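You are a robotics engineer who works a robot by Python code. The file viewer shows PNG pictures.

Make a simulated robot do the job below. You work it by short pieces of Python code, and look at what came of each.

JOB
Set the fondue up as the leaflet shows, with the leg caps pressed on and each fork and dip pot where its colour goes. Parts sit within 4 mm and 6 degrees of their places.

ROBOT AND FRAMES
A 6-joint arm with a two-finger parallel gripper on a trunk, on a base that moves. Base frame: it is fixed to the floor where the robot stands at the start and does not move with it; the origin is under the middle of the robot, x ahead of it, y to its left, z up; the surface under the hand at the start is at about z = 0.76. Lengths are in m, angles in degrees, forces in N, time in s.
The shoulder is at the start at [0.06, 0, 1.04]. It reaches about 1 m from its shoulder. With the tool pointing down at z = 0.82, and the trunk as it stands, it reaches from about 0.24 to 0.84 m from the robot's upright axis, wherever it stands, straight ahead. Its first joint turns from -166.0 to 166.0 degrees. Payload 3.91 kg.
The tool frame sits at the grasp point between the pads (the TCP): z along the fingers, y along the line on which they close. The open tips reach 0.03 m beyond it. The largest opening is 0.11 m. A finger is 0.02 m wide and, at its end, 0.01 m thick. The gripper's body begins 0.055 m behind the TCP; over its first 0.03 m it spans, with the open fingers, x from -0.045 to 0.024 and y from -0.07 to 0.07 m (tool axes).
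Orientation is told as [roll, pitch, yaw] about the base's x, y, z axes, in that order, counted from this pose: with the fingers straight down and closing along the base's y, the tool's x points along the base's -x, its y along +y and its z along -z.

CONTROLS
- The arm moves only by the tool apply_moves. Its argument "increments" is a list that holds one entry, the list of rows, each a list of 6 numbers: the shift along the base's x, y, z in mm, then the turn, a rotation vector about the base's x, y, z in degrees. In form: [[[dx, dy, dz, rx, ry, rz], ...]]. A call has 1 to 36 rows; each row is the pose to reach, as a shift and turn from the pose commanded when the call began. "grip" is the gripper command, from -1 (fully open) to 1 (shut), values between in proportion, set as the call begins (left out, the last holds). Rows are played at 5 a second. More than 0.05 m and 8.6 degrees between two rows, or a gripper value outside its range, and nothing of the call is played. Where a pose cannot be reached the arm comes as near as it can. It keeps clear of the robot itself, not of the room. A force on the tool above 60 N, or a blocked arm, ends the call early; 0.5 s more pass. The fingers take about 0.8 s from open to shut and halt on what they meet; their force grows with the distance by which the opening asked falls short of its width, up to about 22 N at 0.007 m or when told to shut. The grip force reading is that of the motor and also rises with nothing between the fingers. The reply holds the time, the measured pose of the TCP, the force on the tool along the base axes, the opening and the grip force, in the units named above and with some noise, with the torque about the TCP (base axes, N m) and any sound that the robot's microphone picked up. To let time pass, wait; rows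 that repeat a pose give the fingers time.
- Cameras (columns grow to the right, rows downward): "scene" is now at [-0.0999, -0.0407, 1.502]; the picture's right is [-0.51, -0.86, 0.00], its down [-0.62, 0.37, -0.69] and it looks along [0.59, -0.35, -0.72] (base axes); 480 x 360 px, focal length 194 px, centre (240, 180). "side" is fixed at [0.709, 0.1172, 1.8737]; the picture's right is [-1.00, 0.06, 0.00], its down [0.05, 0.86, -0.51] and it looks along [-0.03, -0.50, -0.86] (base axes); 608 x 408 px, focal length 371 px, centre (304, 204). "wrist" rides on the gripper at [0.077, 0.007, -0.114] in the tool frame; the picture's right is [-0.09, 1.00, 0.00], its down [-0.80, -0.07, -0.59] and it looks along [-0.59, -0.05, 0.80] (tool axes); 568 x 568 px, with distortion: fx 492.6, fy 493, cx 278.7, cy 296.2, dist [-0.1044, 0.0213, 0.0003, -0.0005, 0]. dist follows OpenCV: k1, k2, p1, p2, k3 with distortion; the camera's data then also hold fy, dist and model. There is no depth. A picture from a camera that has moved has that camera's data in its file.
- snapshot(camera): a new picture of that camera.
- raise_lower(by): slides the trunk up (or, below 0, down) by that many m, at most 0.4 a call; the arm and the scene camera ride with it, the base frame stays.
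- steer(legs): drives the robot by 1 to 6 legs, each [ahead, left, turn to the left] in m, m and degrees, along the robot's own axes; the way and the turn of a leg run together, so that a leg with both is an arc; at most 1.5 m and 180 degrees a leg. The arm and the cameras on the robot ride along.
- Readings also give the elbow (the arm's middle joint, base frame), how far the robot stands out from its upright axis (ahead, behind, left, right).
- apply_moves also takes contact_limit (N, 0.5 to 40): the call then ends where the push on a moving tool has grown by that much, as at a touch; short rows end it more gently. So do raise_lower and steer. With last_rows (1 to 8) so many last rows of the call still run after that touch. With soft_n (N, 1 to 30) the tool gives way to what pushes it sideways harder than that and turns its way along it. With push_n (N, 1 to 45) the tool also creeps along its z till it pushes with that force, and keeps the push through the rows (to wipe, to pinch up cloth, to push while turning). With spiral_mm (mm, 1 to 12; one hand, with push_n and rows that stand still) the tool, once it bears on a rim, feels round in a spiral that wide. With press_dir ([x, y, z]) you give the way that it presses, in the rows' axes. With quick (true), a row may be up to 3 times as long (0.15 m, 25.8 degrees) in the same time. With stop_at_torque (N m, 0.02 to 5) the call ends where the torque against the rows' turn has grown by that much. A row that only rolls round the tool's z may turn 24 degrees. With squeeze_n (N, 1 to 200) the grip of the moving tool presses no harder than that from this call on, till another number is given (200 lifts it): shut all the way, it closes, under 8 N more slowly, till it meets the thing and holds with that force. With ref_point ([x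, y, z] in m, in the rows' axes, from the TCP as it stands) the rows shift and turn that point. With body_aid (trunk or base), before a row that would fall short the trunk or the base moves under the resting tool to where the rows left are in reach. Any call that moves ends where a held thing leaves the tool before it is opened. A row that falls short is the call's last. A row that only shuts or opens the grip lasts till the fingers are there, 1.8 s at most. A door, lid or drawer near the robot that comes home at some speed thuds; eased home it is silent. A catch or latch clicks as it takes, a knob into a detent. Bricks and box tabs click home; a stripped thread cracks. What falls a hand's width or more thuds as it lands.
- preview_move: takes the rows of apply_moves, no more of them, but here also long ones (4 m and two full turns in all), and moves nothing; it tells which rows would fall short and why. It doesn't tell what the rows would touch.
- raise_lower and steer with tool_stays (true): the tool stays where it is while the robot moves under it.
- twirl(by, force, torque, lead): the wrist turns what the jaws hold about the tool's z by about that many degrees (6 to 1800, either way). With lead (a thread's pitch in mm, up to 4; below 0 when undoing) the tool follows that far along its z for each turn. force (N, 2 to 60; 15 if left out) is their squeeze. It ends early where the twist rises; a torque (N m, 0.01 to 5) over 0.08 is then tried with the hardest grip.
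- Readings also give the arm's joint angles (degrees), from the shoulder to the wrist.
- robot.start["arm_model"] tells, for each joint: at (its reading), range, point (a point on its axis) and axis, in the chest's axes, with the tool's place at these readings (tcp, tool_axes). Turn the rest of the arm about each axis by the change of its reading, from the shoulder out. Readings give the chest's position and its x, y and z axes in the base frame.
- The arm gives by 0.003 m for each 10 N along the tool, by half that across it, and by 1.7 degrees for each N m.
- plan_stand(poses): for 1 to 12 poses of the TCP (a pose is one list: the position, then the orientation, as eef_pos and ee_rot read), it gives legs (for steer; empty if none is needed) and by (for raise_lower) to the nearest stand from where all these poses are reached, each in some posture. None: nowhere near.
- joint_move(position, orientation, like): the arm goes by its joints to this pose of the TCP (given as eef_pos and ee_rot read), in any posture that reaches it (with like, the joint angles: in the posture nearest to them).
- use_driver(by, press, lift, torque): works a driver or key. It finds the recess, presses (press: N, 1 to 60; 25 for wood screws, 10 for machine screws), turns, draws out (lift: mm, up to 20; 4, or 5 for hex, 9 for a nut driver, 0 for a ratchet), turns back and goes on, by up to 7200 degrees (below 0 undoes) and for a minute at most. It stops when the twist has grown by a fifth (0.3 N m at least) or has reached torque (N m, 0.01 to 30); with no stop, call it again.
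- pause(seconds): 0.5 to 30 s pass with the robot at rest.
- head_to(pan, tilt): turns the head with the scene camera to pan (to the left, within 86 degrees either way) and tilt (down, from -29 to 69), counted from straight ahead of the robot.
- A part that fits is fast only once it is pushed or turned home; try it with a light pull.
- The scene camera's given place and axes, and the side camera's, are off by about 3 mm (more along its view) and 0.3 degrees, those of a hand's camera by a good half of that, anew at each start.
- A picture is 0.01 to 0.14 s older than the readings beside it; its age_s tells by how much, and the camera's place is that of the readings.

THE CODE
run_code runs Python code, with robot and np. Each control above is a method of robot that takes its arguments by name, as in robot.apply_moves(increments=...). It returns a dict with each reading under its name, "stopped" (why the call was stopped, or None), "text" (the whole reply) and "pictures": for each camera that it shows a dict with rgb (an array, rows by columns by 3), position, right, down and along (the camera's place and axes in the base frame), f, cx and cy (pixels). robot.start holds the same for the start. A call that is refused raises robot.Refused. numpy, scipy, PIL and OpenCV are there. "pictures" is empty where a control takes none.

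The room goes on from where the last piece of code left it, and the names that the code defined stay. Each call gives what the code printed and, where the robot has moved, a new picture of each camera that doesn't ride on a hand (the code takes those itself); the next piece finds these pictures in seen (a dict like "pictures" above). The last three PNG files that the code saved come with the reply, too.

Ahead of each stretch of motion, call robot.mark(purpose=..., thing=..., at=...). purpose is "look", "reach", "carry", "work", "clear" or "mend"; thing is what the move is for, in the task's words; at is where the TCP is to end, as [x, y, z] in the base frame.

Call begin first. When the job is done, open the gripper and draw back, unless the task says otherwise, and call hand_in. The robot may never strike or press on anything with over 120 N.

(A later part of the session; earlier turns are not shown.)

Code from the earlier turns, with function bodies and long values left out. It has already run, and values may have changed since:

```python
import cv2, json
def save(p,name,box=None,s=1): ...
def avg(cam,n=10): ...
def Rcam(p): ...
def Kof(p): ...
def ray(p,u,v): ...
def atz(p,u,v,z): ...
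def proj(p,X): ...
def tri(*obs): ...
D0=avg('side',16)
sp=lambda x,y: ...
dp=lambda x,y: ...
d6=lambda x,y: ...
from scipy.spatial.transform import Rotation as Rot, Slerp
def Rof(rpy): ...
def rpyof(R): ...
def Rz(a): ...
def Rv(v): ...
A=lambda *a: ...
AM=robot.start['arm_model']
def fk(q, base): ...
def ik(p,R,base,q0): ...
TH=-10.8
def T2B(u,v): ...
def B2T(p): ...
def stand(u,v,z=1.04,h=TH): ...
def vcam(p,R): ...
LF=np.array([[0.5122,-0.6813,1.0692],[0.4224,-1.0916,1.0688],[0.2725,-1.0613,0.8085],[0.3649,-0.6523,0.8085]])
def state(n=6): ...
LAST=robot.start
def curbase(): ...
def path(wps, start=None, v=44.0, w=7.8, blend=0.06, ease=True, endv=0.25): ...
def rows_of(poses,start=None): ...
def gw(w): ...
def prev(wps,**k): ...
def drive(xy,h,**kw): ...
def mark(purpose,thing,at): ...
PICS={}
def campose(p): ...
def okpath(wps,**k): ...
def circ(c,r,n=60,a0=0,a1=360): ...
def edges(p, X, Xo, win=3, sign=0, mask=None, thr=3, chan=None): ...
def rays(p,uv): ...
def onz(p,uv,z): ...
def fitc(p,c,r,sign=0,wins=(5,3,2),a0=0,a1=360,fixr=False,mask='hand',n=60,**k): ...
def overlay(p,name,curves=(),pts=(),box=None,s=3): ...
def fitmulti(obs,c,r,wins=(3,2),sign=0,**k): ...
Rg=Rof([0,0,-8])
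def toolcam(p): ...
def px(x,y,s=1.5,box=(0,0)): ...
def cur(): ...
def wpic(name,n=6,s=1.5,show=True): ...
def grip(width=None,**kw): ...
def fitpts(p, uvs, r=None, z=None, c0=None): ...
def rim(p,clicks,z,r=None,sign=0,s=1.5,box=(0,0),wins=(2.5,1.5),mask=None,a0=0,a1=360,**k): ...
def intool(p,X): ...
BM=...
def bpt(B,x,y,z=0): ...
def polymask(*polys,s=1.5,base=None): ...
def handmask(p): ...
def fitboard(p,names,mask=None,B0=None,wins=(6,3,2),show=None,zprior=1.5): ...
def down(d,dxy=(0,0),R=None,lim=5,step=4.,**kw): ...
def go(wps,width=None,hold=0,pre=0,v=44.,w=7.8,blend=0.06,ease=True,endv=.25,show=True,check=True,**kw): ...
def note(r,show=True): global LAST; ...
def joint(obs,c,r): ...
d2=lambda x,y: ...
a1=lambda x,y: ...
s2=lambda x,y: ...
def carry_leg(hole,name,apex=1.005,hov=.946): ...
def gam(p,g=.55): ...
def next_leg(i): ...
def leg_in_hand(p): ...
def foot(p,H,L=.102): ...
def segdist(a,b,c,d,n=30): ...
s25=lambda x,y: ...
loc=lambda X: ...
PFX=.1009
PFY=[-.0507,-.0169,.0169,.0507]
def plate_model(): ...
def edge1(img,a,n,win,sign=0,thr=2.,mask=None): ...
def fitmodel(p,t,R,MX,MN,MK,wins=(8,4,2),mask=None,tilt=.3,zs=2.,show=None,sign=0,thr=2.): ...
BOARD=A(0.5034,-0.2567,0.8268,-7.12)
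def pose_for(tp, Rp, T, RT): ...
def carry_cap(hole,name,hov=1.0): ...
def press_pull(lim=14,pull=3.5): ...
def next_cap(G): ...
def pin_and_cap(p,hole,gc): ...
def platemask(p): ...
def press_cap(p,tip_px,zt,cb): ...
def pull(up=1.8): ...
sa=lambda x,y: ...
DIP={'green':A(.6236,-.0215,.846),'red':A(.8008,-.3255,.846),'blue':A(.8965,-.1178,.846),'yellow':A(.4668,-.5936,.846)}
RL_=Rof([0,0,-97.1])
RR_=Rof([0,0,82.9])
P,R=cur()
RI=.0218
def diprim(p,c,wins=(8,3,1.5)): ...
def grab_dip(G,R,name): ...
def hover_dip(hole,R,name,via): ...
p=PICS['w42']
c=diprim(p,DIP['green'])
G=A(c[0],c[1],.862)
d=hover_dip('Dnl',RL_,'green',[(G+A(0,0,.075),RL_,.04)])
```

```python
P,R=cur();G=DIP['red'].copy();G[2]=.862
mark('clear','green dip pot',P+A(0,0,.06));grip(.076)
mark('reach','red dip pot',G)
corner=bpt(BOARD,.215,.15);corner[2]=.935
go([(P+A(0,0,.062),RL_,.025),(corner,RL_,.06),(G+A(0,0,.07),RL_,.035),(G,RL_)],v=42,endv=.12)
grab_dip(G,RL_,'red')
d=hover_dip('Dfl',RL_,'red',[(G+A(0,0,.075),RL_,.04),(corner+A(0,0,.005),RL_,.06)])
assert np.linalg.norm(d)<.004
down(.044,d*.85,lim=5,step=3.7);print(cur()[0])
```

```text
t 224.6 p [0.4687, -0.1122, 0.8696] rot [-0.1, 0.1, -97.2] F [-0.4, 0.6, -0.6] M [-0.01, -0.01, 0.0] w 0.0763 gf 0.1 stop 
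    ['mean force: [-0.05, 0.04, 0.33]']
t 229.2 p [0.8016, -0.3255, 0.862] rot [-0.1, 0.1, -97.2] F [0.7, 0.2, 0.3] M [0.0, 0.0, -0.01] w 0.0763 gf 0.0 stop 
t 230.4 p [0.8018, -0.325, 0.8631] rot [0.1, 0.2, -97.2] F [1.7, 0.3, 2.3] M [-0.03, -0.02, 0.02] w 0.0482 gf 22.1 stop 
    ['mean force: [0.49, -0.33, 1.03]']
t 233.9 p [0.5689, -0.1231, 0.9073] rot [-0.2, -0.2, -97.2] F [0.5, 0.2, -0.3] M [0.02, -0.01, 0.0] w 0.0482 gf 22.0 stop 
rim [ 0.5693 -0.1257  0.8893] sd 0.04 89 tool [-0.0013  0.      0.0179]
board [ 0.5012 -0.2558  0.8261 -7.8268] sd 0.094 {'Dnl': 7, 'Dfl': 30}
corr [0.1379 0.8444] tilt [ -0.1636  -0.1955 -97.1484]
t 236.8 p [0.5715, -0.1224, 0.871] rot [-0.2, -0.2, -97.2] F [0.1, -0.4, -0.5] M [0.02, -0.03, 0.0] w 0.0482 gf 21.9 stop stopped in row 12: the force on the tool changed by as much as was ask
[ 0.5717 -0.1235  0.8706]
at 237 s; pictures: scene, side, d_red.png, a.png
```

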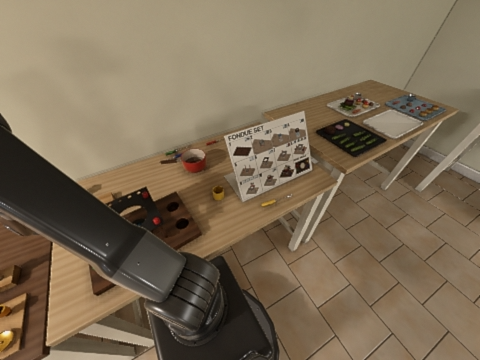

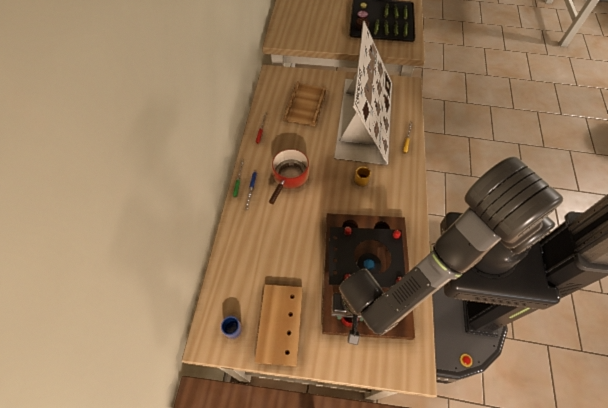

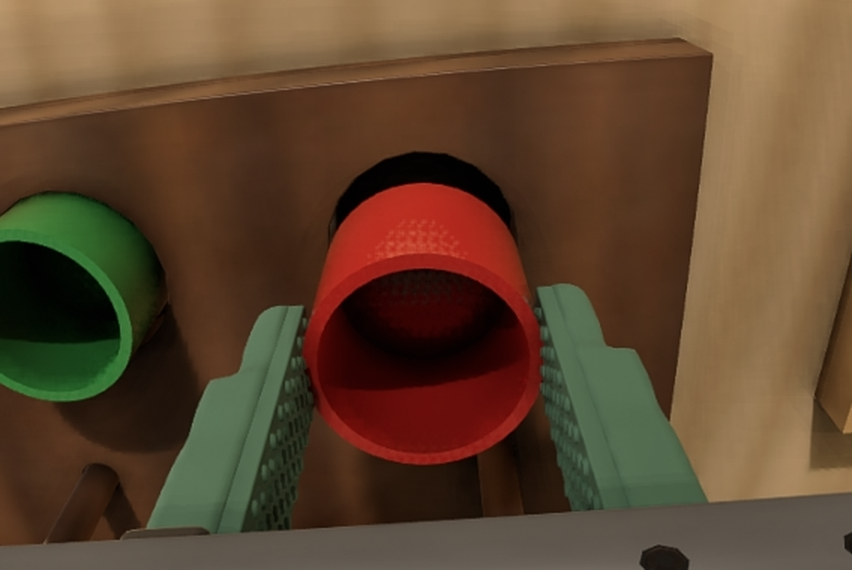

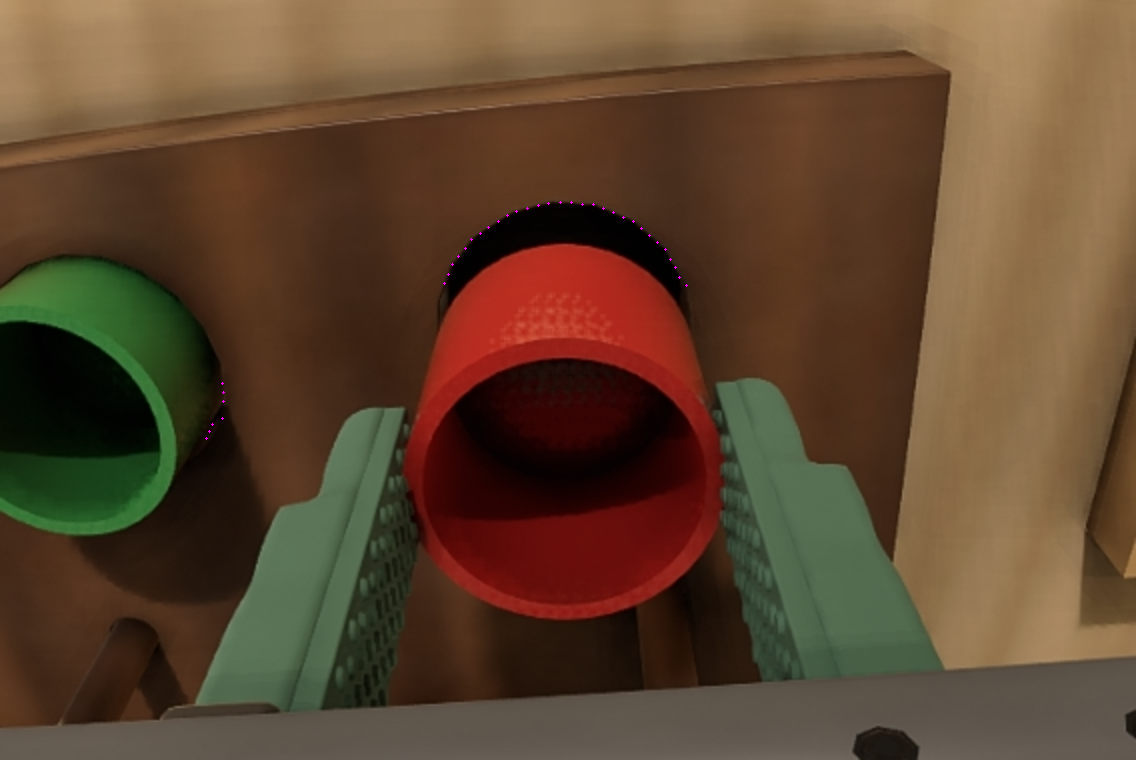

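```python
def hover_dip(hole,R,name,via):
    H=bpt(BOARD,*BM[hole][:2]);tgt=A(H[0],H[1],.908)
    mark('carry',name+' dip pot',A(H[0],H[1],.87))
    go(via+[(tgt+A(0,0,.035),R,.02),(tgt,R)],v=42,endv=.12)
    return dipcorr(hole,name)
def dipcorr(hole,name):
    p=wpic('d_'+name,n=8,show=False)
    P,Rr=p['tcp'];c=diprim(p,P+Rr@A(0,0,.016))
    m=np.zeros((568,568),np.uint8);pts=np.vstack([proj(p,circ(c,.0258)),proj(p,circ(c-A(0,0,.046),.0258))]);cv2.fillConvexPoly(m,cv2.convexHull(pts.astype(np.int32)),1)
    B=fitboard(p,EMPTY,mask=m|platemask(p),zprior=.7,show='a.png')
    d=(bpt(B,*BM[hole][:2])-c)[:2];print('corr',d*1000,'tilt',rpyof(Rr));return d
EMPTY=['Dnr','Dfr']
P,R=cur();G=DIP['blue'].copy();G[2]=.862
mark('clear','red dip pot',P+A(0,0,.06));grip(.076)
mark('reach','blue dip pot',G)
go([(P+A(0,0,.065),RL_,.025),(A(.68,-.122,.95),Rof([0,0,-82]),.05),(G+A(0,0,.075),Rg,.035),(G,Rg)],v=42,endv=.12)
grab_dip(G,Rg,'blue')
H=bpt(BOARD,*BM['Dnr'][:2])
d=hover_dip('Dnr',RR_,'blue',[(G+A(0,0,.05),Rg,.02),(A(.80,-.18,1.035),Rof([0,0,12]),.08),(A(H[0],H[1],1.035),RR_,.035)])
```

```text
t 237.5 p [0.5688, -0.1224, 0.871] rot [-0.2, -0.3, -97.2] F [0.4, -0.3, -0.2] M [-0.02, 0.0, -0.02] w 0.076 gf 0.1 stop 
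    ['mean force: [0.02, -0.02, 0.03]']
t 241.6 p [0.897, -0.119, 0.8604] rot [0.2, 0.2, -8.0] F [0.3, -0.6, -0.3] M [-0.02, 0.03, 0.0] w 0.076 gf 0.1 stop 
t 242.8 p [0.8971, -0.1194, 0.8603] rot [0.1, 0.3, -8.0] F [-0.3, 0.3, 1.5] M [-0.01, -0.04, 0.01] w 0.0486 gf 21.9 stop 
    ['mean force: [0.04, 0.19, 0.15]']
t 247.6 p [0.4364, -0.3884, 0.9085] rot [0.1, -0.1, 82.9] F [0.5, 0.3, -0.9] M [0.0, 0.01, -0.04] w 0.0486 gf 22.1 stop 
rim [ 0.4353 -0.3886  0.8926] sd 0.03 67 tool [-0.0007  0.0001  0.0159]
board [ 0.5013 -0.2573  0.8261 -7.0811] sd 0.074 {'Dnr': 31, 'Dfr': 61}
corr [-0.3849 -0.5151] tilt [ 0.1702 -0.0327 82.9375]
at 248 s; pictures: scene, side, a.png
```

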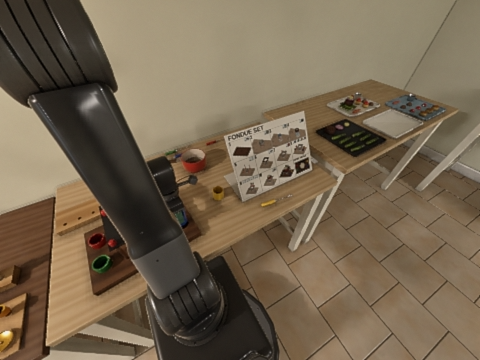

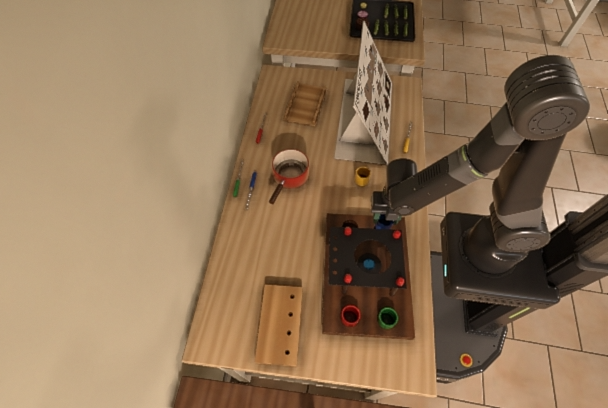

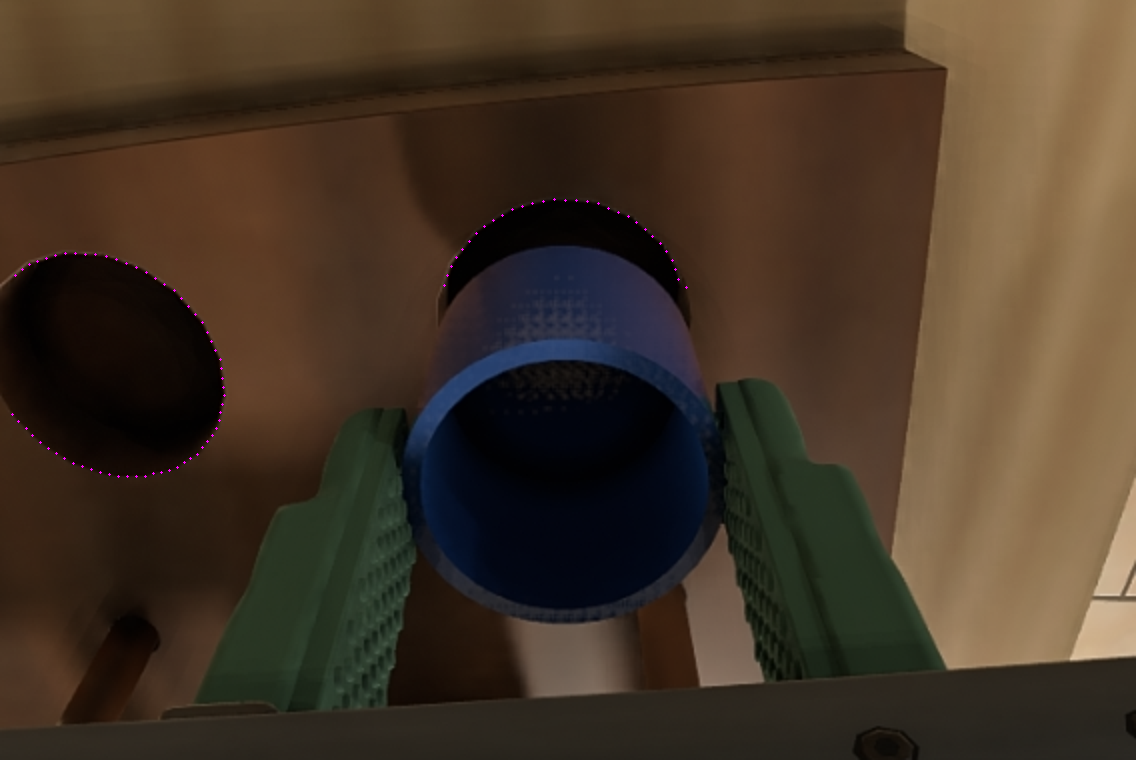

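```python
down(.046,d*.85,lim=5,step=3.7);print(cur()[0]);assert cur()[0][2]<.873
P,R=cur();G=DIP['yellow'].copy();G[2]=.862;RY=Rof([0,0,-100])
mark('clear','blue dip pot',P+A(0,0,.06));grip(.076)
mark('reach','yellow dip pot',G)
go([(P+A(0,0,.06),R,.02),(A(.442,-.43,.955),Rof([0,0,60]),.03),(A(.452,-.485,.965),Rof([0,0,-10]),.03),(A(.46,-.535,.955),Rof([0,0,-72]),.03),(G+A(0,0,.058),RY)],v=42,w=8.3,endv=.2)
p=wpic('w43');c=diprim(p,DIP['yellow'])
```

```text
t 250.8 p [0.437, -0.3895, 0.8686] rot [0.2, -0.1, 82.9] F [0.6, 0.1, 0.2] M [0.0, 0.0, 0.01] w 0.0486 gf 21.8 stop stopped in row 13: the force on the tool changed by as much as was ask
[ 0.4363 -0.39    0.8686]
t 252.0 p [0.4363, -0.3891, 0.8672] rot [0.2, -0.1, 82.9] F [0.4, -0.1, -0.2] M [0.0, -0.02, 0.0] w 0.0765 gf 0.1 stop 
    ['mean force: [-0.05, -0.29, 0.03]']
Traceback (most recent call last):
  File "code83", line 6, in <module>
    go([(P+A(0,0,.06),R,.02),(A(.442,-.43,.955),Rof([0,0,60]),.03),(A(.452,-.485,.965),Rof([0,0,-10]),.03),(A(.46,-.535,.955),Rof([0,0,-72]),.03),(G+A(0,0,.058),RY)],v=42,w=8.3,endv=.2)
    ~~^^^^^^^^^^^^^^^^^^^^^^^^^^^^^^^^^^^^^^^^^^^^^^^^^^^^^^^^^^^^^^^^^^^^^^^^^^^^^^^^^^^^^^^^^^^^^^^^^^^^^^^^^^^^^^^^^^^^^^^^^^^^^^^^^^^^^^^^^^^^^^^^^^^^^^^^^^^^^^^^^^^^^^^^^^^^^^^^^^^
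  File "code22", line 7, in go
    if not t.startswith('every row is in reach'): raise RuntimeError(t)
                                                  ^^^^^^^^^^^^^^^^^^^^^
RuntimeError: would fall short: row 26, 27 (row 26: joint 6 at its end (1 is at the shoulder); short by 0.004 m and 124.0 degrees; another posture of the arm reaches the last pose; with body_aid the robot looks for a place from which the rows are in reach)
at 252 s; pictures: scene, side
```

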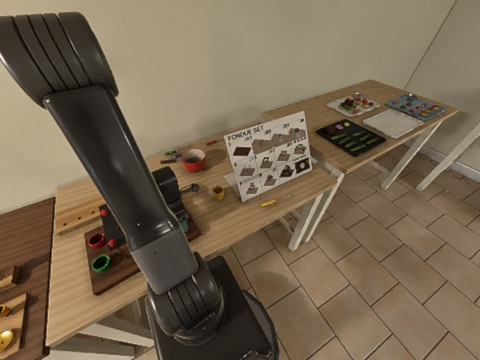

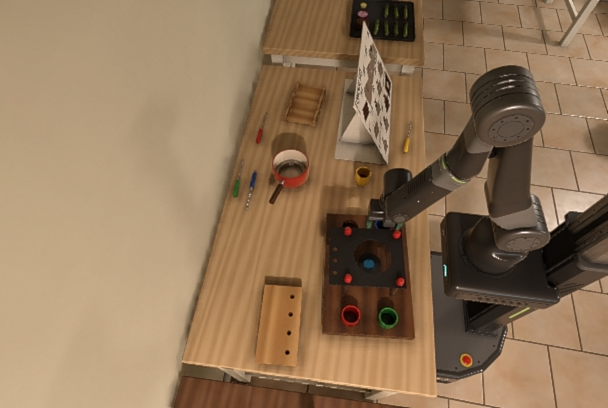

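```python
def rows_of(poses,start=None):
    p0,R_0=start or cur();out=[];prev=np.zeros(3)
    for p,R in poses:
        r=Rot.from_matrix(R@R_0.T).as_rotvec(degrees=True);n=np.linalg.norm(r)
        if n>90:
            r2=r-360*r/n
            if np.linalg.norm(r2-prev)<np.linalg.norm(r-prev): r=r2
        prev=r;out.append([float(x) for x in np.r_[(p-p0)*1000,r]])
    return out
RY=Rof([0,0,-98])
go([(P+A(0,0,.06),R,.02),(A(.442,-.43,.955),Rof([0,0,60]),.03),(A(.452,-.485,.965),Rof([0,0,-10]),.03),(A(.46,-.535,.955),Rof([0,0,-72]),.03),(G+A(0,0,.058),RY)],v=42,w=8.3,endv=.2)
p=wpic('w43');c=diprim(p,DIP['yellow'])
```

```text
t 257.7 p [0.4681, -0.5941, 0.9209] rot [-0.4, 0.2, -97.7] F [0.2, 0.0, -0.8] M [0.01, -0.02, -0.02] w 0.0765 gf 0.1 stop 
rim [ 0.4675 -0.5954  0.8444] sd 0.04 90 tool [-0.0018 -0.0001  0.0761]
at 258 s; pictures: scene, side, w43.png
```

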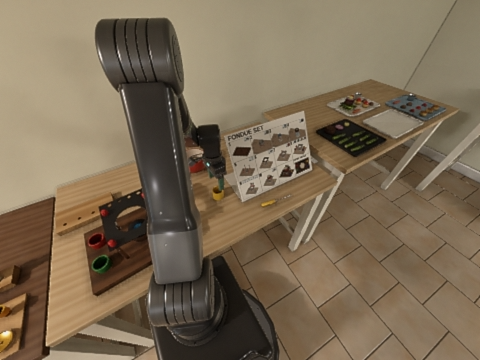

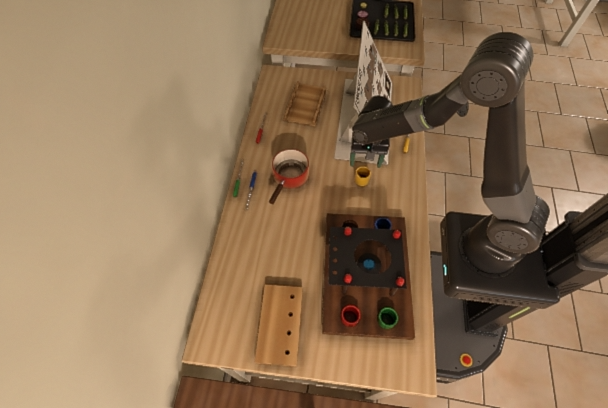

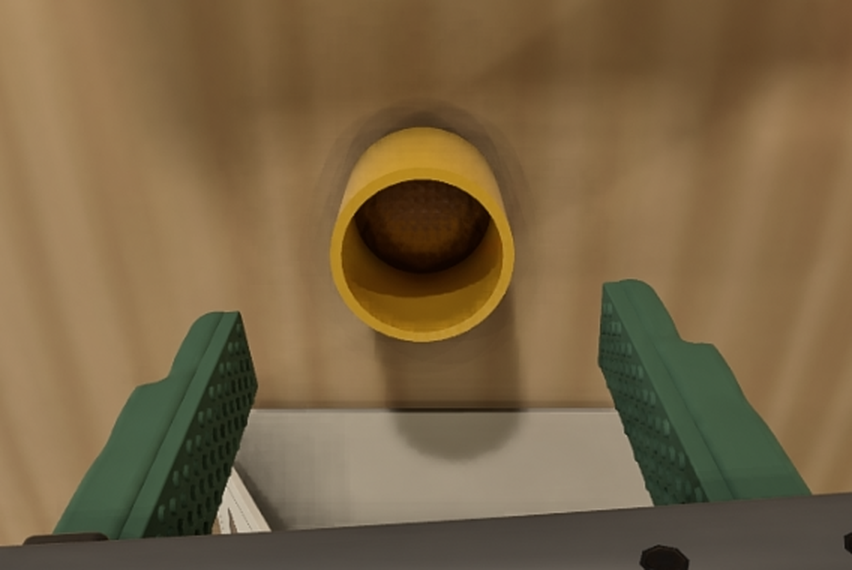

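```python
G=A(c[0],c[1]+.0005,.863);mark('reach','yellow dip pot',G)
go([(G,RY)],v=24,endv=.15);grab_dip(G,RY,'yellow')
H=bpt(BOARD,*BM['Dfr'][:2]);mark('carry','yellow dip pot',A(H[0],H[1],.871))
go([(G+A(0,0.005,.075),RY,.04),(A(H[0],H[1],.945),RL_,.025),(A(H[0],H[1],.914),RL_)],v=38,endv=.12)
EMPTY=['Dfr']
def platemask(p):
    Q=[BOARD[:3]+Rz(BOARD[3])@A(x,y,.104) for x,y in [(-.0855,-.0855),(.118,-.0855),(.118,.0855),(-.0855,.0855)]]
    X=np.vstack([np.linspace(Q[i],Q[(i+1)%4],60) for i in range(4)]+[np.linspace(Q[0]*(1-a)+Q[3]*a,Q[1]*(1-a)+Q[2]*a,30) for a in np.linspace(0,1,30)]);c=(X-p['position'])@Rcam(p)
    X=X[(c[:,2]>.02)&(np.linalg.norm(c[:,:2],axis=1)<1.1*c[:,2])]
    m=np.zeros((568,568),np.uint8)
    if len(X)>3: cv2.fillConvexPoly(m,cv2.convexHull(proj(p,X).astype(np.int32)),1)
    return m
try: d=dipcorr('Dfr','yellow')
except Exception as e: print(e);save(PICS['d_yellow'],'a.png',(0,0,568,380),2)
```

```text
t 259.8 p [0.466, -0.5932, 0.8628] rot [0.0, -0.2, -98.2] F [-0.6, -0.1, 0.3] M [-0.03, 0.04, -0.01] w 0.0765 gf 0.0 stop 
t 261.1 p [0.4677, -0.5944, 0.8638] rot [0.1, -0.3, -98.2] F [-0.1, -0.4, 2.4] M [0.04, 0.03, -0.01] w 0.0493 gf 21.4 stop 
    ['mean force: [0.2, -0.03, 1.19]']
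t 264.3 p [0.5359, -0.3995, 0.9147] rot [-0.1, -0.1, -97.2] F [-1.0, 0.2, -0.9] M [-0.02, 0.02, -0.01] w 0.0493 gf 22.2 stop 
rim [ 0.5358 -0.4011  0.895 ] sd 0.03 64 tool [-0.0009  0.      0.0192]
board [ 0.5033 -0.2594  0.8267 -7.12  ] sd 0.107 {'Dfr': 17}
corr [-0.4307 -2.4007] tilt [ -0.05    -0.0929 -97.222 ]
at 264 s; pictures: scene, side, a.png
```

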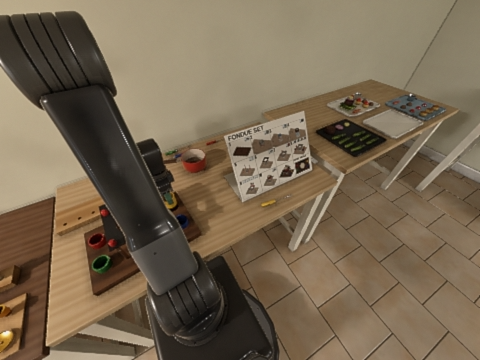

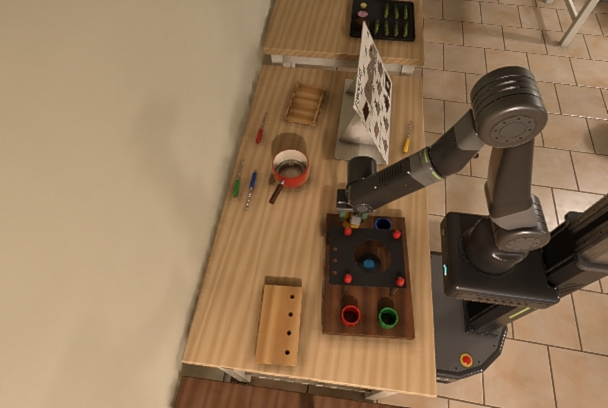

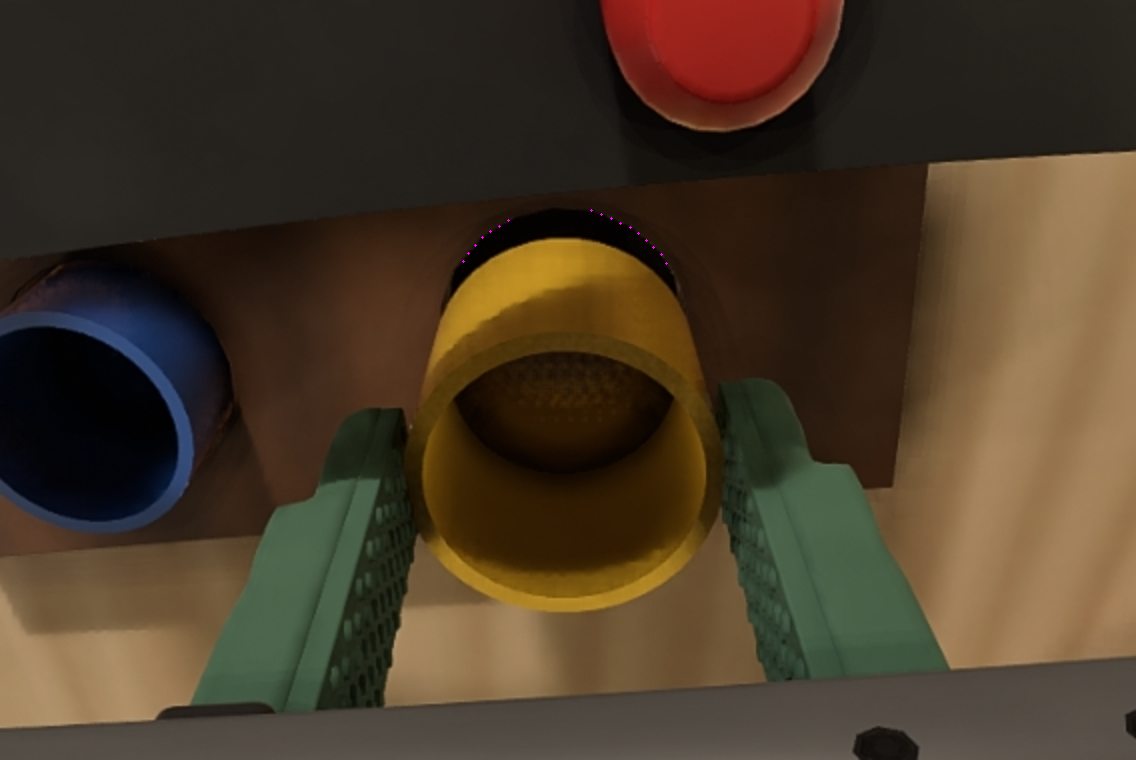

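```python
down(.048,d*.85,lim=5,step=3.7);print(cur()[0])
```

```text
t 267.5 p [0.536, -0.4014, 0.8704] rot [-0.1, -0.1, -97.2] F [-0.4, 0.2, -1.2] M [-0.03, 0.02, 0.01] w 0.0493 gf 22.0 stop stopped in row 13: the force on the tool changed by as much as was ask
[ 0.5353 -0.4026  0.8706]
at 267 s; pictures: scene, side
```

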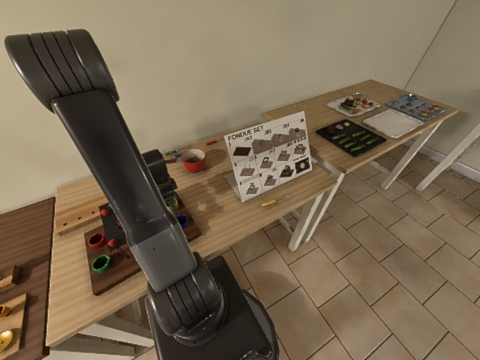

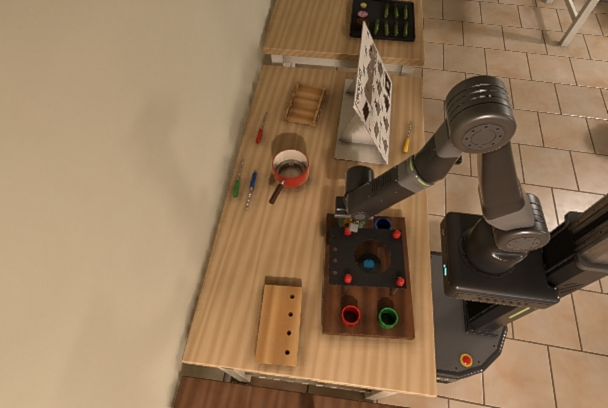

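```python
q=PICS['w26']
po=rim(q,[(690,8),(516,190),(853,175),(680,352),(565,62),(800,295)],.878,s=2,wins=(2,1.5));print(po['c'],po['r'],po['sd'])
pd=fitc(D0,po['c'],po['r'],wins=(1.5,),n=90)
print(tri((q,*s2(1075,284)),(D0,*px(338,857,6,(215,60)))),tri((q,*s2(893,236)),(D0,*px(398,748,6,(215,60)))))
for z in (.872,.876,.88,.884):
    f=rim(q,[(690,8),(516,190),(853,175),(680,352),(565,62),(800,295)],z,s=2,wins=(2,1.5));print(z,f['c'],B2T(f['c']),round(f['r'],4),proj(D0,f['c']+A(0,-f['r'],0)),proj(D0,f['c']+A(0,f['r'],0)))
print(px(453,535,6,(215,60)))
print('handle end',B2T(atz(q,*s2(1075,284),.868)),B2T(atz(q,*s2(893,236),.868)))
# widest reach
b0=(A(0,0,1.04),np.eye(3))
for j4 in (2,5,10,15,20,25):
    P_,R_,J=fk([0,80,0,j4,0,70,0],b0);print(j4,round(np.linalg.norm(J[5]-J[1]),4),end='; ')
S3=avg('scene',6);D3=avg('side',6);P_,R_,J=fk(LAST['joint angles'],curbase())
ax=np.cross(J[3]-J[1],J[5]-J[1]);ax/=np.linalg.norm(ax);print(ax,J)
cs=[np.array([J[3]+ax*s for s in np.arange(-.1,.101,.01)]),np.array([J[5]+ax*s for s in np.arange(-.1,.101,.01)]),np.array([J[4]+ax*s for s in np.arange(-.1,.101,.01)])]
overlay(gam(S3,.6),'a.png',curves=cs,box=(0,0,260,300),s=3);overlay(gam(D3,.6),'b.png',curves=cs,box=(320,50,608,310),s=4)
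```

```text
[ 0.7125 -0.6274  0.878 ] 0.06097320115174209 0.07663885101567847
(array([ 0.7782, -0.4812,  0.8722]), [np.float64(1.7), np.float64(1.7)]) (array([ 0.7456, -0.5505,  0.8679]), [np.float64(2.2), np.float64(2.2)])
0.872 [ 0.7142 -0.6271  0.872 ] [ 0.819  -0.4821] 0.062 [[288.2332 149.145 ]] [[289.7239 179.0923]]
0.876 [ 0.7131 -0.6273  0.876 ] [ 0.818  -0.4826] 0.0613 [[288.514  148.4854]] [[290.0067 178.1487]]
0.88 [ 0.712  -0.6275  0.88  ] [ 0.817 -0.483] 0.0606 [[288.7965 147.822 ]] [[290.2909 177.2005]]
0.884 [ 0.7109 -0.6278  0.884 ] [ 0.8159 -0.4835] 0.06 [[289.0806 147.1548]] [[290.5765 176.2475]]
(290.0833333333333, 148.75)
handle end [ 0.8579 -0.3246] [ 0.8378 -0.4012]
2 0.7908; 5 0.7875; 10 0.781; 15 0.7729; 20 0.7635; 25 0.7526; [ 0.3023  0.9466 -0.1116] [[ 0.1453 -0.2809  0.8609]
 [ 0.1453 -0.281   1.0409]
 [ 0.2278 -0.2926  1.1394]
 [ 0.3825 -0.3143  1.4015]
 [ 0.406  -0.3175  1.2782]
 [ 0.5341 -0.401   1.0763]
 [ 0.5341 -0.4012  1.0063]]
at 267 s; pictures: a.png, b.png
```

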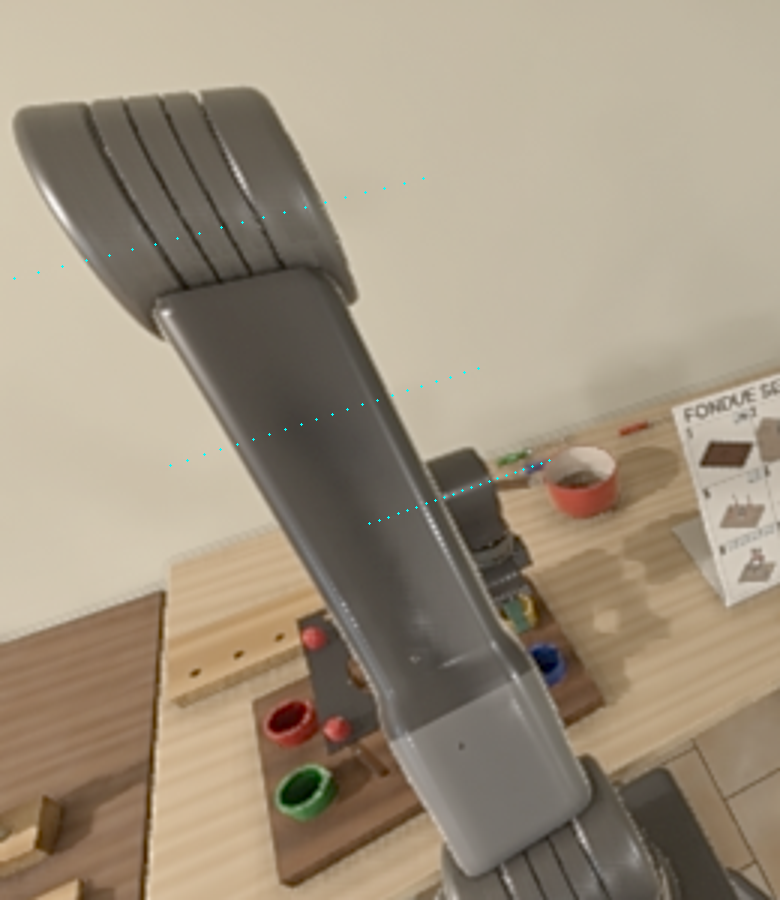

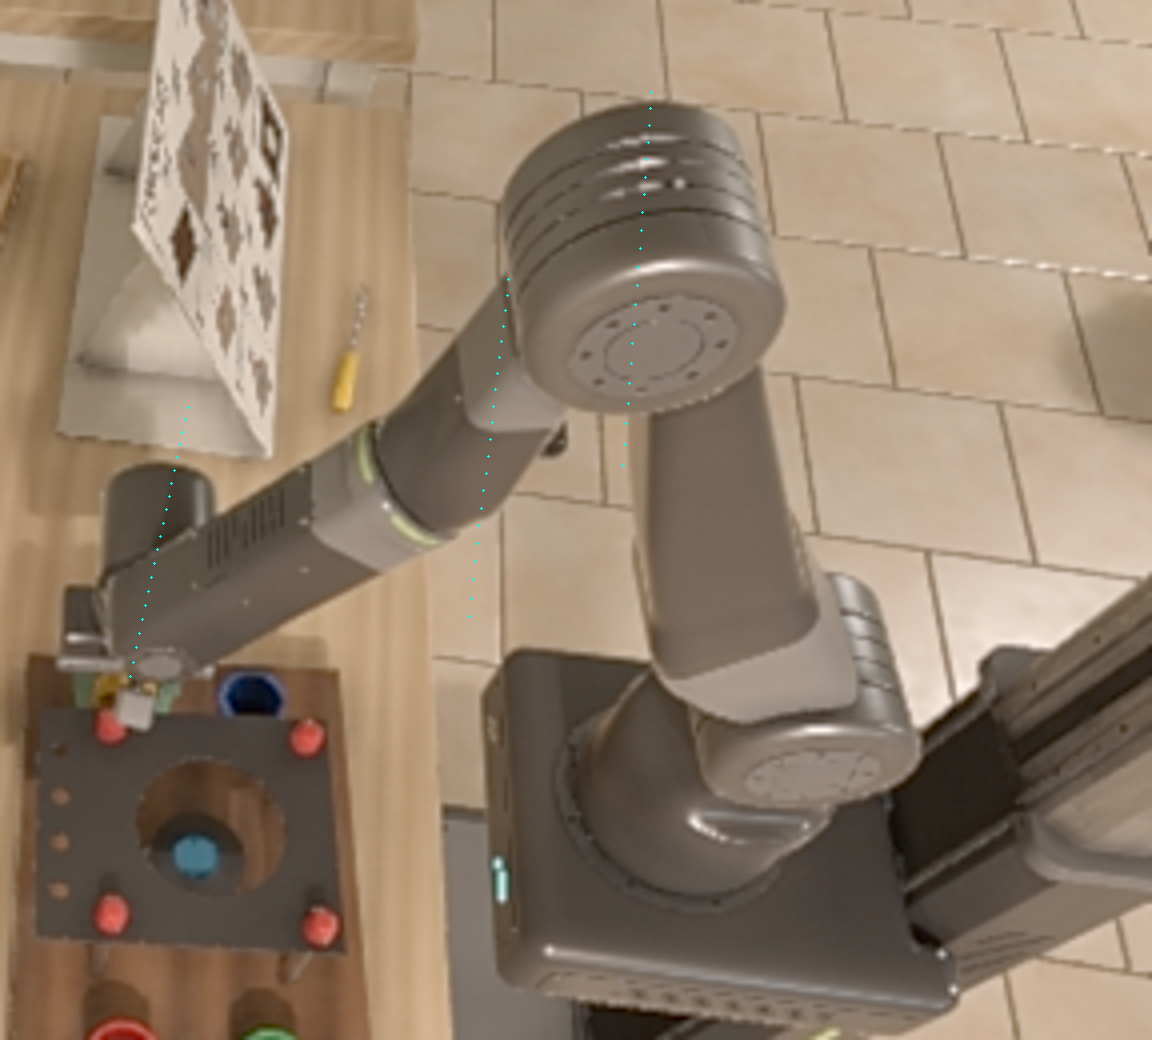

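```python
FK={'blue':(A(.946,-.4125),A(.9449,-.321)),'green':(A(.9974,-.439),A(1.001,-.5303)),'red':(A(.961,-.6766),A(.9588,-.7686))}
a_,b_=B2T(atz(D0,*d6(1144,557)[1:],.808)),B2T(atz(D0,*d6(1179,368)[1:],.806));print(a_,b_)
tdir=(b_-a_)/np.linalg.norm(b_-a_);FK['yellow']=(a_+tdir*.068,b_)
AL=60
def fork_grasp(name,back=.027,du=0.,al=AL):
    f,t=FK[name];d=(t-f)/np.linalg.norm(t-f);g=f-d*back+A(du,0);yaw=np.degrees(np.arctan2(d[1],d[0]))+TH
    R=Rof([0,-(90-al),yaw]);gp=np.r_[T2B(*g),.8085];return gp-R[:,2]*.0295,R
def fork_place(i,head,z,al=AL):
    H=bpt(BOARD,PFX,PFY[i]);R=Rof([0,al,head+180]);return A(H[0],H[1],z)-R[:,2]*.0295,R
def clear(q,base):
    P_,R_,J=fk(q,base);fa=Rv(A(*AM['axis'][0])*(q[0]-AM['at'][0]))@Rv(A(*AM['axis'][1])*(q[1]-AM['at'][1]+q[3]-AM['at'][3]))@A(*AM['axis'][4]);fa=base[1]@fa
    fe=J[4]+fa*np.dot(J[5]-J[4],fa)
    segs=[(J[1],J[3]),(J[3],J[4]),(J[4],fe),(J[5],J[6])]
    lf=min(min(segdist(a,b,LF[0],LF[1]),segdist(a,b,LF[0],LF[3])) for a,b in segs)
    return round(lf,3),'forearm end',np.r_[B2T(fe),fe[2]].round(3)
for (su,sv) in [(.135,-.25),(.15,-.30),(.15,-.36)]:
    base=stand(su,sv);print('stand',su,sv)
    for n,du in (('blue',.004),('green',-.025),('red',0),('yellow',0)):
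        P_,R_=fork_grasp(n,du=du);q_,e=ik(P_,R_,base,[0,70,0,40,0,70,-90 if n=='blue' else 90]);print(' ',n,q_.round(),round(e,1),clear(q_,base))
    for head in (-97,-65):
      for i,z in ((0,.965),(0,1.10),(3,.965),(3,1.10)):
        P_,R_=fork_place(i,head,z);q_,e=ik(P_,R_,base,[-30,40,0,80,-60,80,-60]);print('   place',head,i,z,q_.round(),round(e,1))
```

```text
[ 0.4164 -0.631 ] [ 0.3922 -0.7892]
stand 0.135 -0.25
  blue [  18.   89.    0.    2.   28.   94. -107.] 17.8 (np.float64(0.173), 'forearm end', array([ 0.944, -0.493,  1.045]))
  green [ -1.  87.   0.  17. -31.  77.  96.] 0.0 (np.float64(0.331), 'forearm end', array([ 0.958, -0.239,  0.979]))
  red [ 16.  94.   0.   2. -30.  73.  80.] 19.2 (np.float64(0.193), 'forearm end', array([ 0.949, -0.469,  0.977]))
  yellow [  57.   49.    0.  118. -116.   22.  155.] 0.0 (np.float64(0.123), 'forearm end', array([ 0.373, -0.523,  0.998]))
   place -97 0 0.965 [-35.  48.   0.  95. -49.  83. -32.] 0.0
   place -97 0 1.1 [-35.  35.   0.  89. -48.  95. -45.] 0.0
   place -97 3 0.965 [-44.  52.   0.  83. -41.  92. -32.] 0.0
   place -97 3 1.1 [-44.  41.   0.  78. -43. 104. -43.] 0.0
   place -65 0 0.965 [-35.  39.   0. 116. -78.  62. -28.] 0.0
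   place -65 0 1.1 [-36.  23.   0. 110. -67.  70. -51.] 0.0
   place -65 3 0.965 [-47.  44.   0. 105. -64.  70. -32.] 0.0
   place -65 3 1.1 [-48.  30.   0.  99. -59.  80. -50.] 0.0
stand 0.15 -0.3
  blue [  15.   88.    0.    5.   29.   96. -105.] 0.0 (np.float64(0.156), 'forearm end', array([ 0.968, -0.502,  1.043]))
  green [ -5.  83.   0.  26. -31.  75. 102.] 0.0 (np.float64(0.313), 'forearm end', array([ 0.951, -0.24 ,  0.98 ]))
  red [ 13.  93.   0.   3. -30.  79.  83.] 0.0 (np.float64(0.172), 'forearm end', array([ 0.974, -0.477,  0.979]))
  yellow [  56.   47.    0.  125. -126.   25.  167.] 0.0 (np.float64(0.123), 'forearm end', array([ 0.367, -0.534,  1.004]))
   place -97 0 0.965 [-41.  49.   0.  91. -44.  87. -31.] 0.0
   place -97 0 1.1 [-40.  37.   0.  86. -45. 100. -43.] 0.0
   place -97 3 0.965 [-49.  54.   0.  78. -38.  97. -32.] 0.0
   place -97 3 1.1 [-49.  44.   0.  73. -40. 109. -42.] 0.0
   place -65 0 0.965 [-43.  41.   0. 113. -70.  66. -29.] 0.0
   place -65 0 1.1 [-44.  25.   0. 106. -62.  76. -50.] 0.0
   place -65 3 0.965 [-53.  46.   0. 100. -59.  75. -34.] 0.0
   place -65 3 1.1 [-54.  32.   0.  94. -56.  85. -50.] 0.0
stand 0.15 -0.36
  blue [  11.   83.    0.   15.   29.   89. -104.] 0.0 (np.float64(0.139), 'forearm end', array([ 0.966, -0.502,  1.043]))
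  green [ -9.  83.   0.  25. -31.  78. 105.] 0.0 (np.float64(0.284), 'forearm end', array([ 0.948, -0.241,  0.98 ]))
  red [  9.  87.   0.  17. -31.  74.  91.] 0.0 (np.float64(0.148), 'forearm end', array([ 0.965, -0.476,  0.979]))
  yellow [  48.   46.    0.  131. -123.   28.  172.] 5.6 (np.float64(0.121), 'forearm end', array([ 0.371, -0.542,  1.012]))
   place -97 0 0.965 [-46.  52.   0.  84. -40.  93. -32.] 0.0
   place -97 0 1.1 [-45.  41.   0.  78. -42. 105. -43.] 0.0
   place -97 3 0.965 [-53.  58.   0.  69. -36. 103. -33.] 0.0
   place -97 3 1.1 [-53.  49.   0.  63. -39. 115. -42.] 0.0
   place -65 0 0.965 [-49.  44.   0. 105. -63.  71. -32.] 0.0
   place -65 0 1.1 [-50.  30.   0.  99. -58.  81. -50.] 0.0
   place -65 3 0.965 [-58.  49.   0.  91. -55.  80. -37.] 0.0
   place -65 3 1.1 [-58.  38.   0.  86. -53.  90. -51.] 0.0
at 267 s; pictures: none, as the robot has not moved
```

```python
P,R=cur();Gb,Rb=fork_grasp('blue',du=.003)
mark('clear','yellow dip pot',P+A(0,0,.08));grip(.076)
mark('reach','blue fork',Gb)
go([(P+A(0,0,.075),R,.02),(A(.60,-.41,1.0),Rof([0,0,-70]),.05),(A(.70,-.40,1.02),Rof([0,-5,-15]))],v=42,w=8.3,endv=.5)
drive(T2B(.15,-.37),TH)
go([(Gb+A(-.005,0,.12),Rb),(Gb+A(0,0,.05),Rb)],width=.034,v=40,w=8.3,endv=.15,blend=.05)
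p=wpic('w44',n=10,s=2)
```

```text
t 268.0 p [0.5337, -0.4022, 0.8728] rot [-0.2, -0.1, -97.2] F [0.9, -0.1, 0.1] M [-0.02, 0.02, 0.02] w 0.0763 gf 0.0 stop 
    ['mean force: [0.02, 0.09, -0.41]']
t 271.1 p [0.7002, -0.3971, 1.0178] rot [0.1, -4.7, -15.2] F [-1.0, -0.3, 0.4] M [0.01, 0.03, 0.01] w 0.0763 gf 0.0 stop 
t 272.7 p [0.6924, -0.5138, 1.0199] rot [0.2, -4.6, -14.4] F [-0.4, -0.1, 0.1] M [0.01, 0.01, -0.03] w 0.0763 gf 0.0 stop 
[0.0784, -0.3902, -10.8]
t 277.2 p [0.8472, -0.624, 0.8854] rot [0.0, -30.3, 79.8] F [0.1, 0.0, -0.4] M [-0.01, 0.0, 0.0] w 0.0335 gf 0.1 stop
at 277 s; pictures: scene, side, w44.png
```

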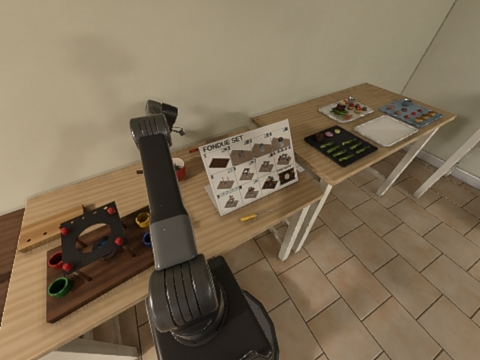

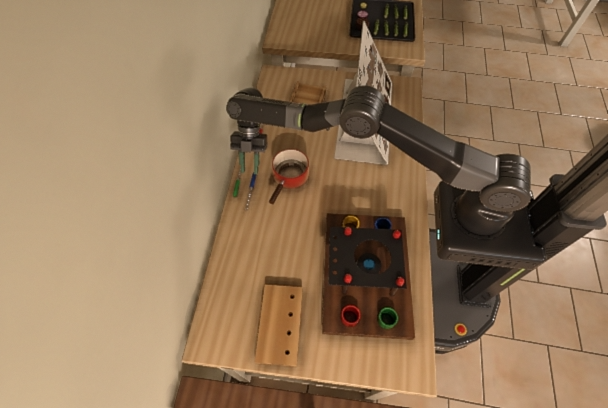

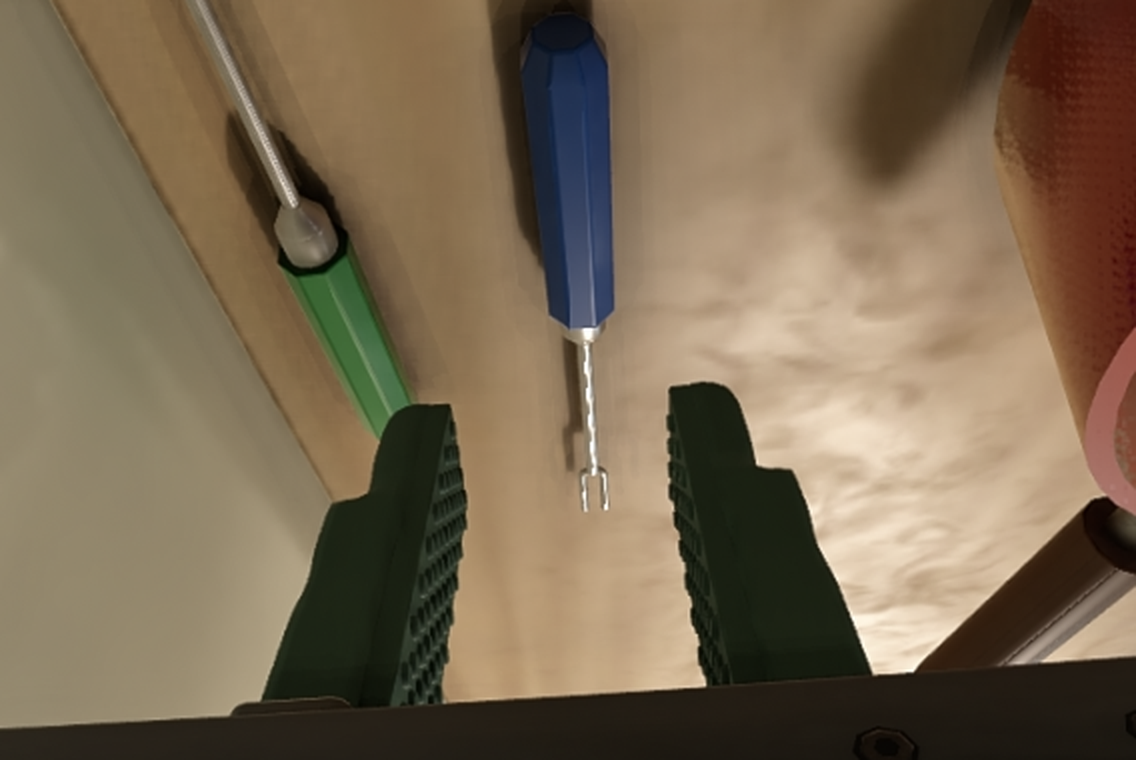

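```python
p=PICS['w44'];q=PICS['w26']
print('tip',tri((p,*s2(595,511)),(q,*s2(987,412))),'tine base',tri((p,*s2(593,472)),(q,*s2(943,415))))
print('green cone end',tri((p,*s2(293,206)),(D0,*px(146,703,6,(215,60)))))
for z in (.806,.807,.808,.809):
    b=atz(p,*s2(561,33),z);t_=atz(p,*s2(595,511),z);f=atz(p,*s2(581,328),2*z-.801)
    print(z,B2T(b),B2T(f),B2T(t_),'len',np.linalg.norm(t_-b).round(4),'across',np.linalg.norm(atz(p,*s2(549,315),z+.003)-atz(p,*s2(614,313),z+.003)).round(4),'tines',np.linalg.norm(atz(p,*s2(580,500),z)-atz(p,*s2(609.5,499),z)).round(4))
print('edge',B2T(atz(p,*s2(200,270),.801)),'green',B2T(atz(p,*s2(312,247),.808)),B2T(atz(p,*s2(200,5),.808)))
print(B2T(cur()[0]))
D3=avg('side',8);save(gam(D3,.6),'a.png',(210,80,320,215),8)
save(gam(p,.7),'b.png',(120,0,330,265),4)
```

```text
tip (array([ 0.8665, -0.4934,  0.8093]), [np.float64(0.4), np.float64(0.4)]) tine base (array([ 0.8626, -0.5155,  0.8096]), [np.float64(0.2), np.float64(0.2)])
green cone end (array([ 0.8911, -0.6277,  0.8108]), [np.float64(1.1), np.float64(1.1)])
0.806 [ 0.9441 -0.4753] [ 0.9443 -0.4083] [ 0.944  -0.3156] len 0.1597 across 0.0138 tines 0.0087
0.807 [ 0.9441 -0.476 ] [ 0.9443 -0.4108] [ 0.944  -0.3175] len 0.1585 across 0.0137 tines 0.0086
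0.808 [ 0.9441 -0.4768] [ 0.9443 -0.4133] [ 0.944  -0.3194] len 0.1574 across 0.0136 tines 0.0085
0.809 [ 0.9441 -0.4775] [ 0.9443 -0.4158] [ 0.944  -0.3213] len 0.1562 across 0.0135 tines 0.0085
edge [ 1.0222 -0.4254] green [ 0.9947 -0.4358] [ 0.9969 -0.4879]
[ 0.9487 -0.4549]
at 277 s; pictures: a.png, b.png
```

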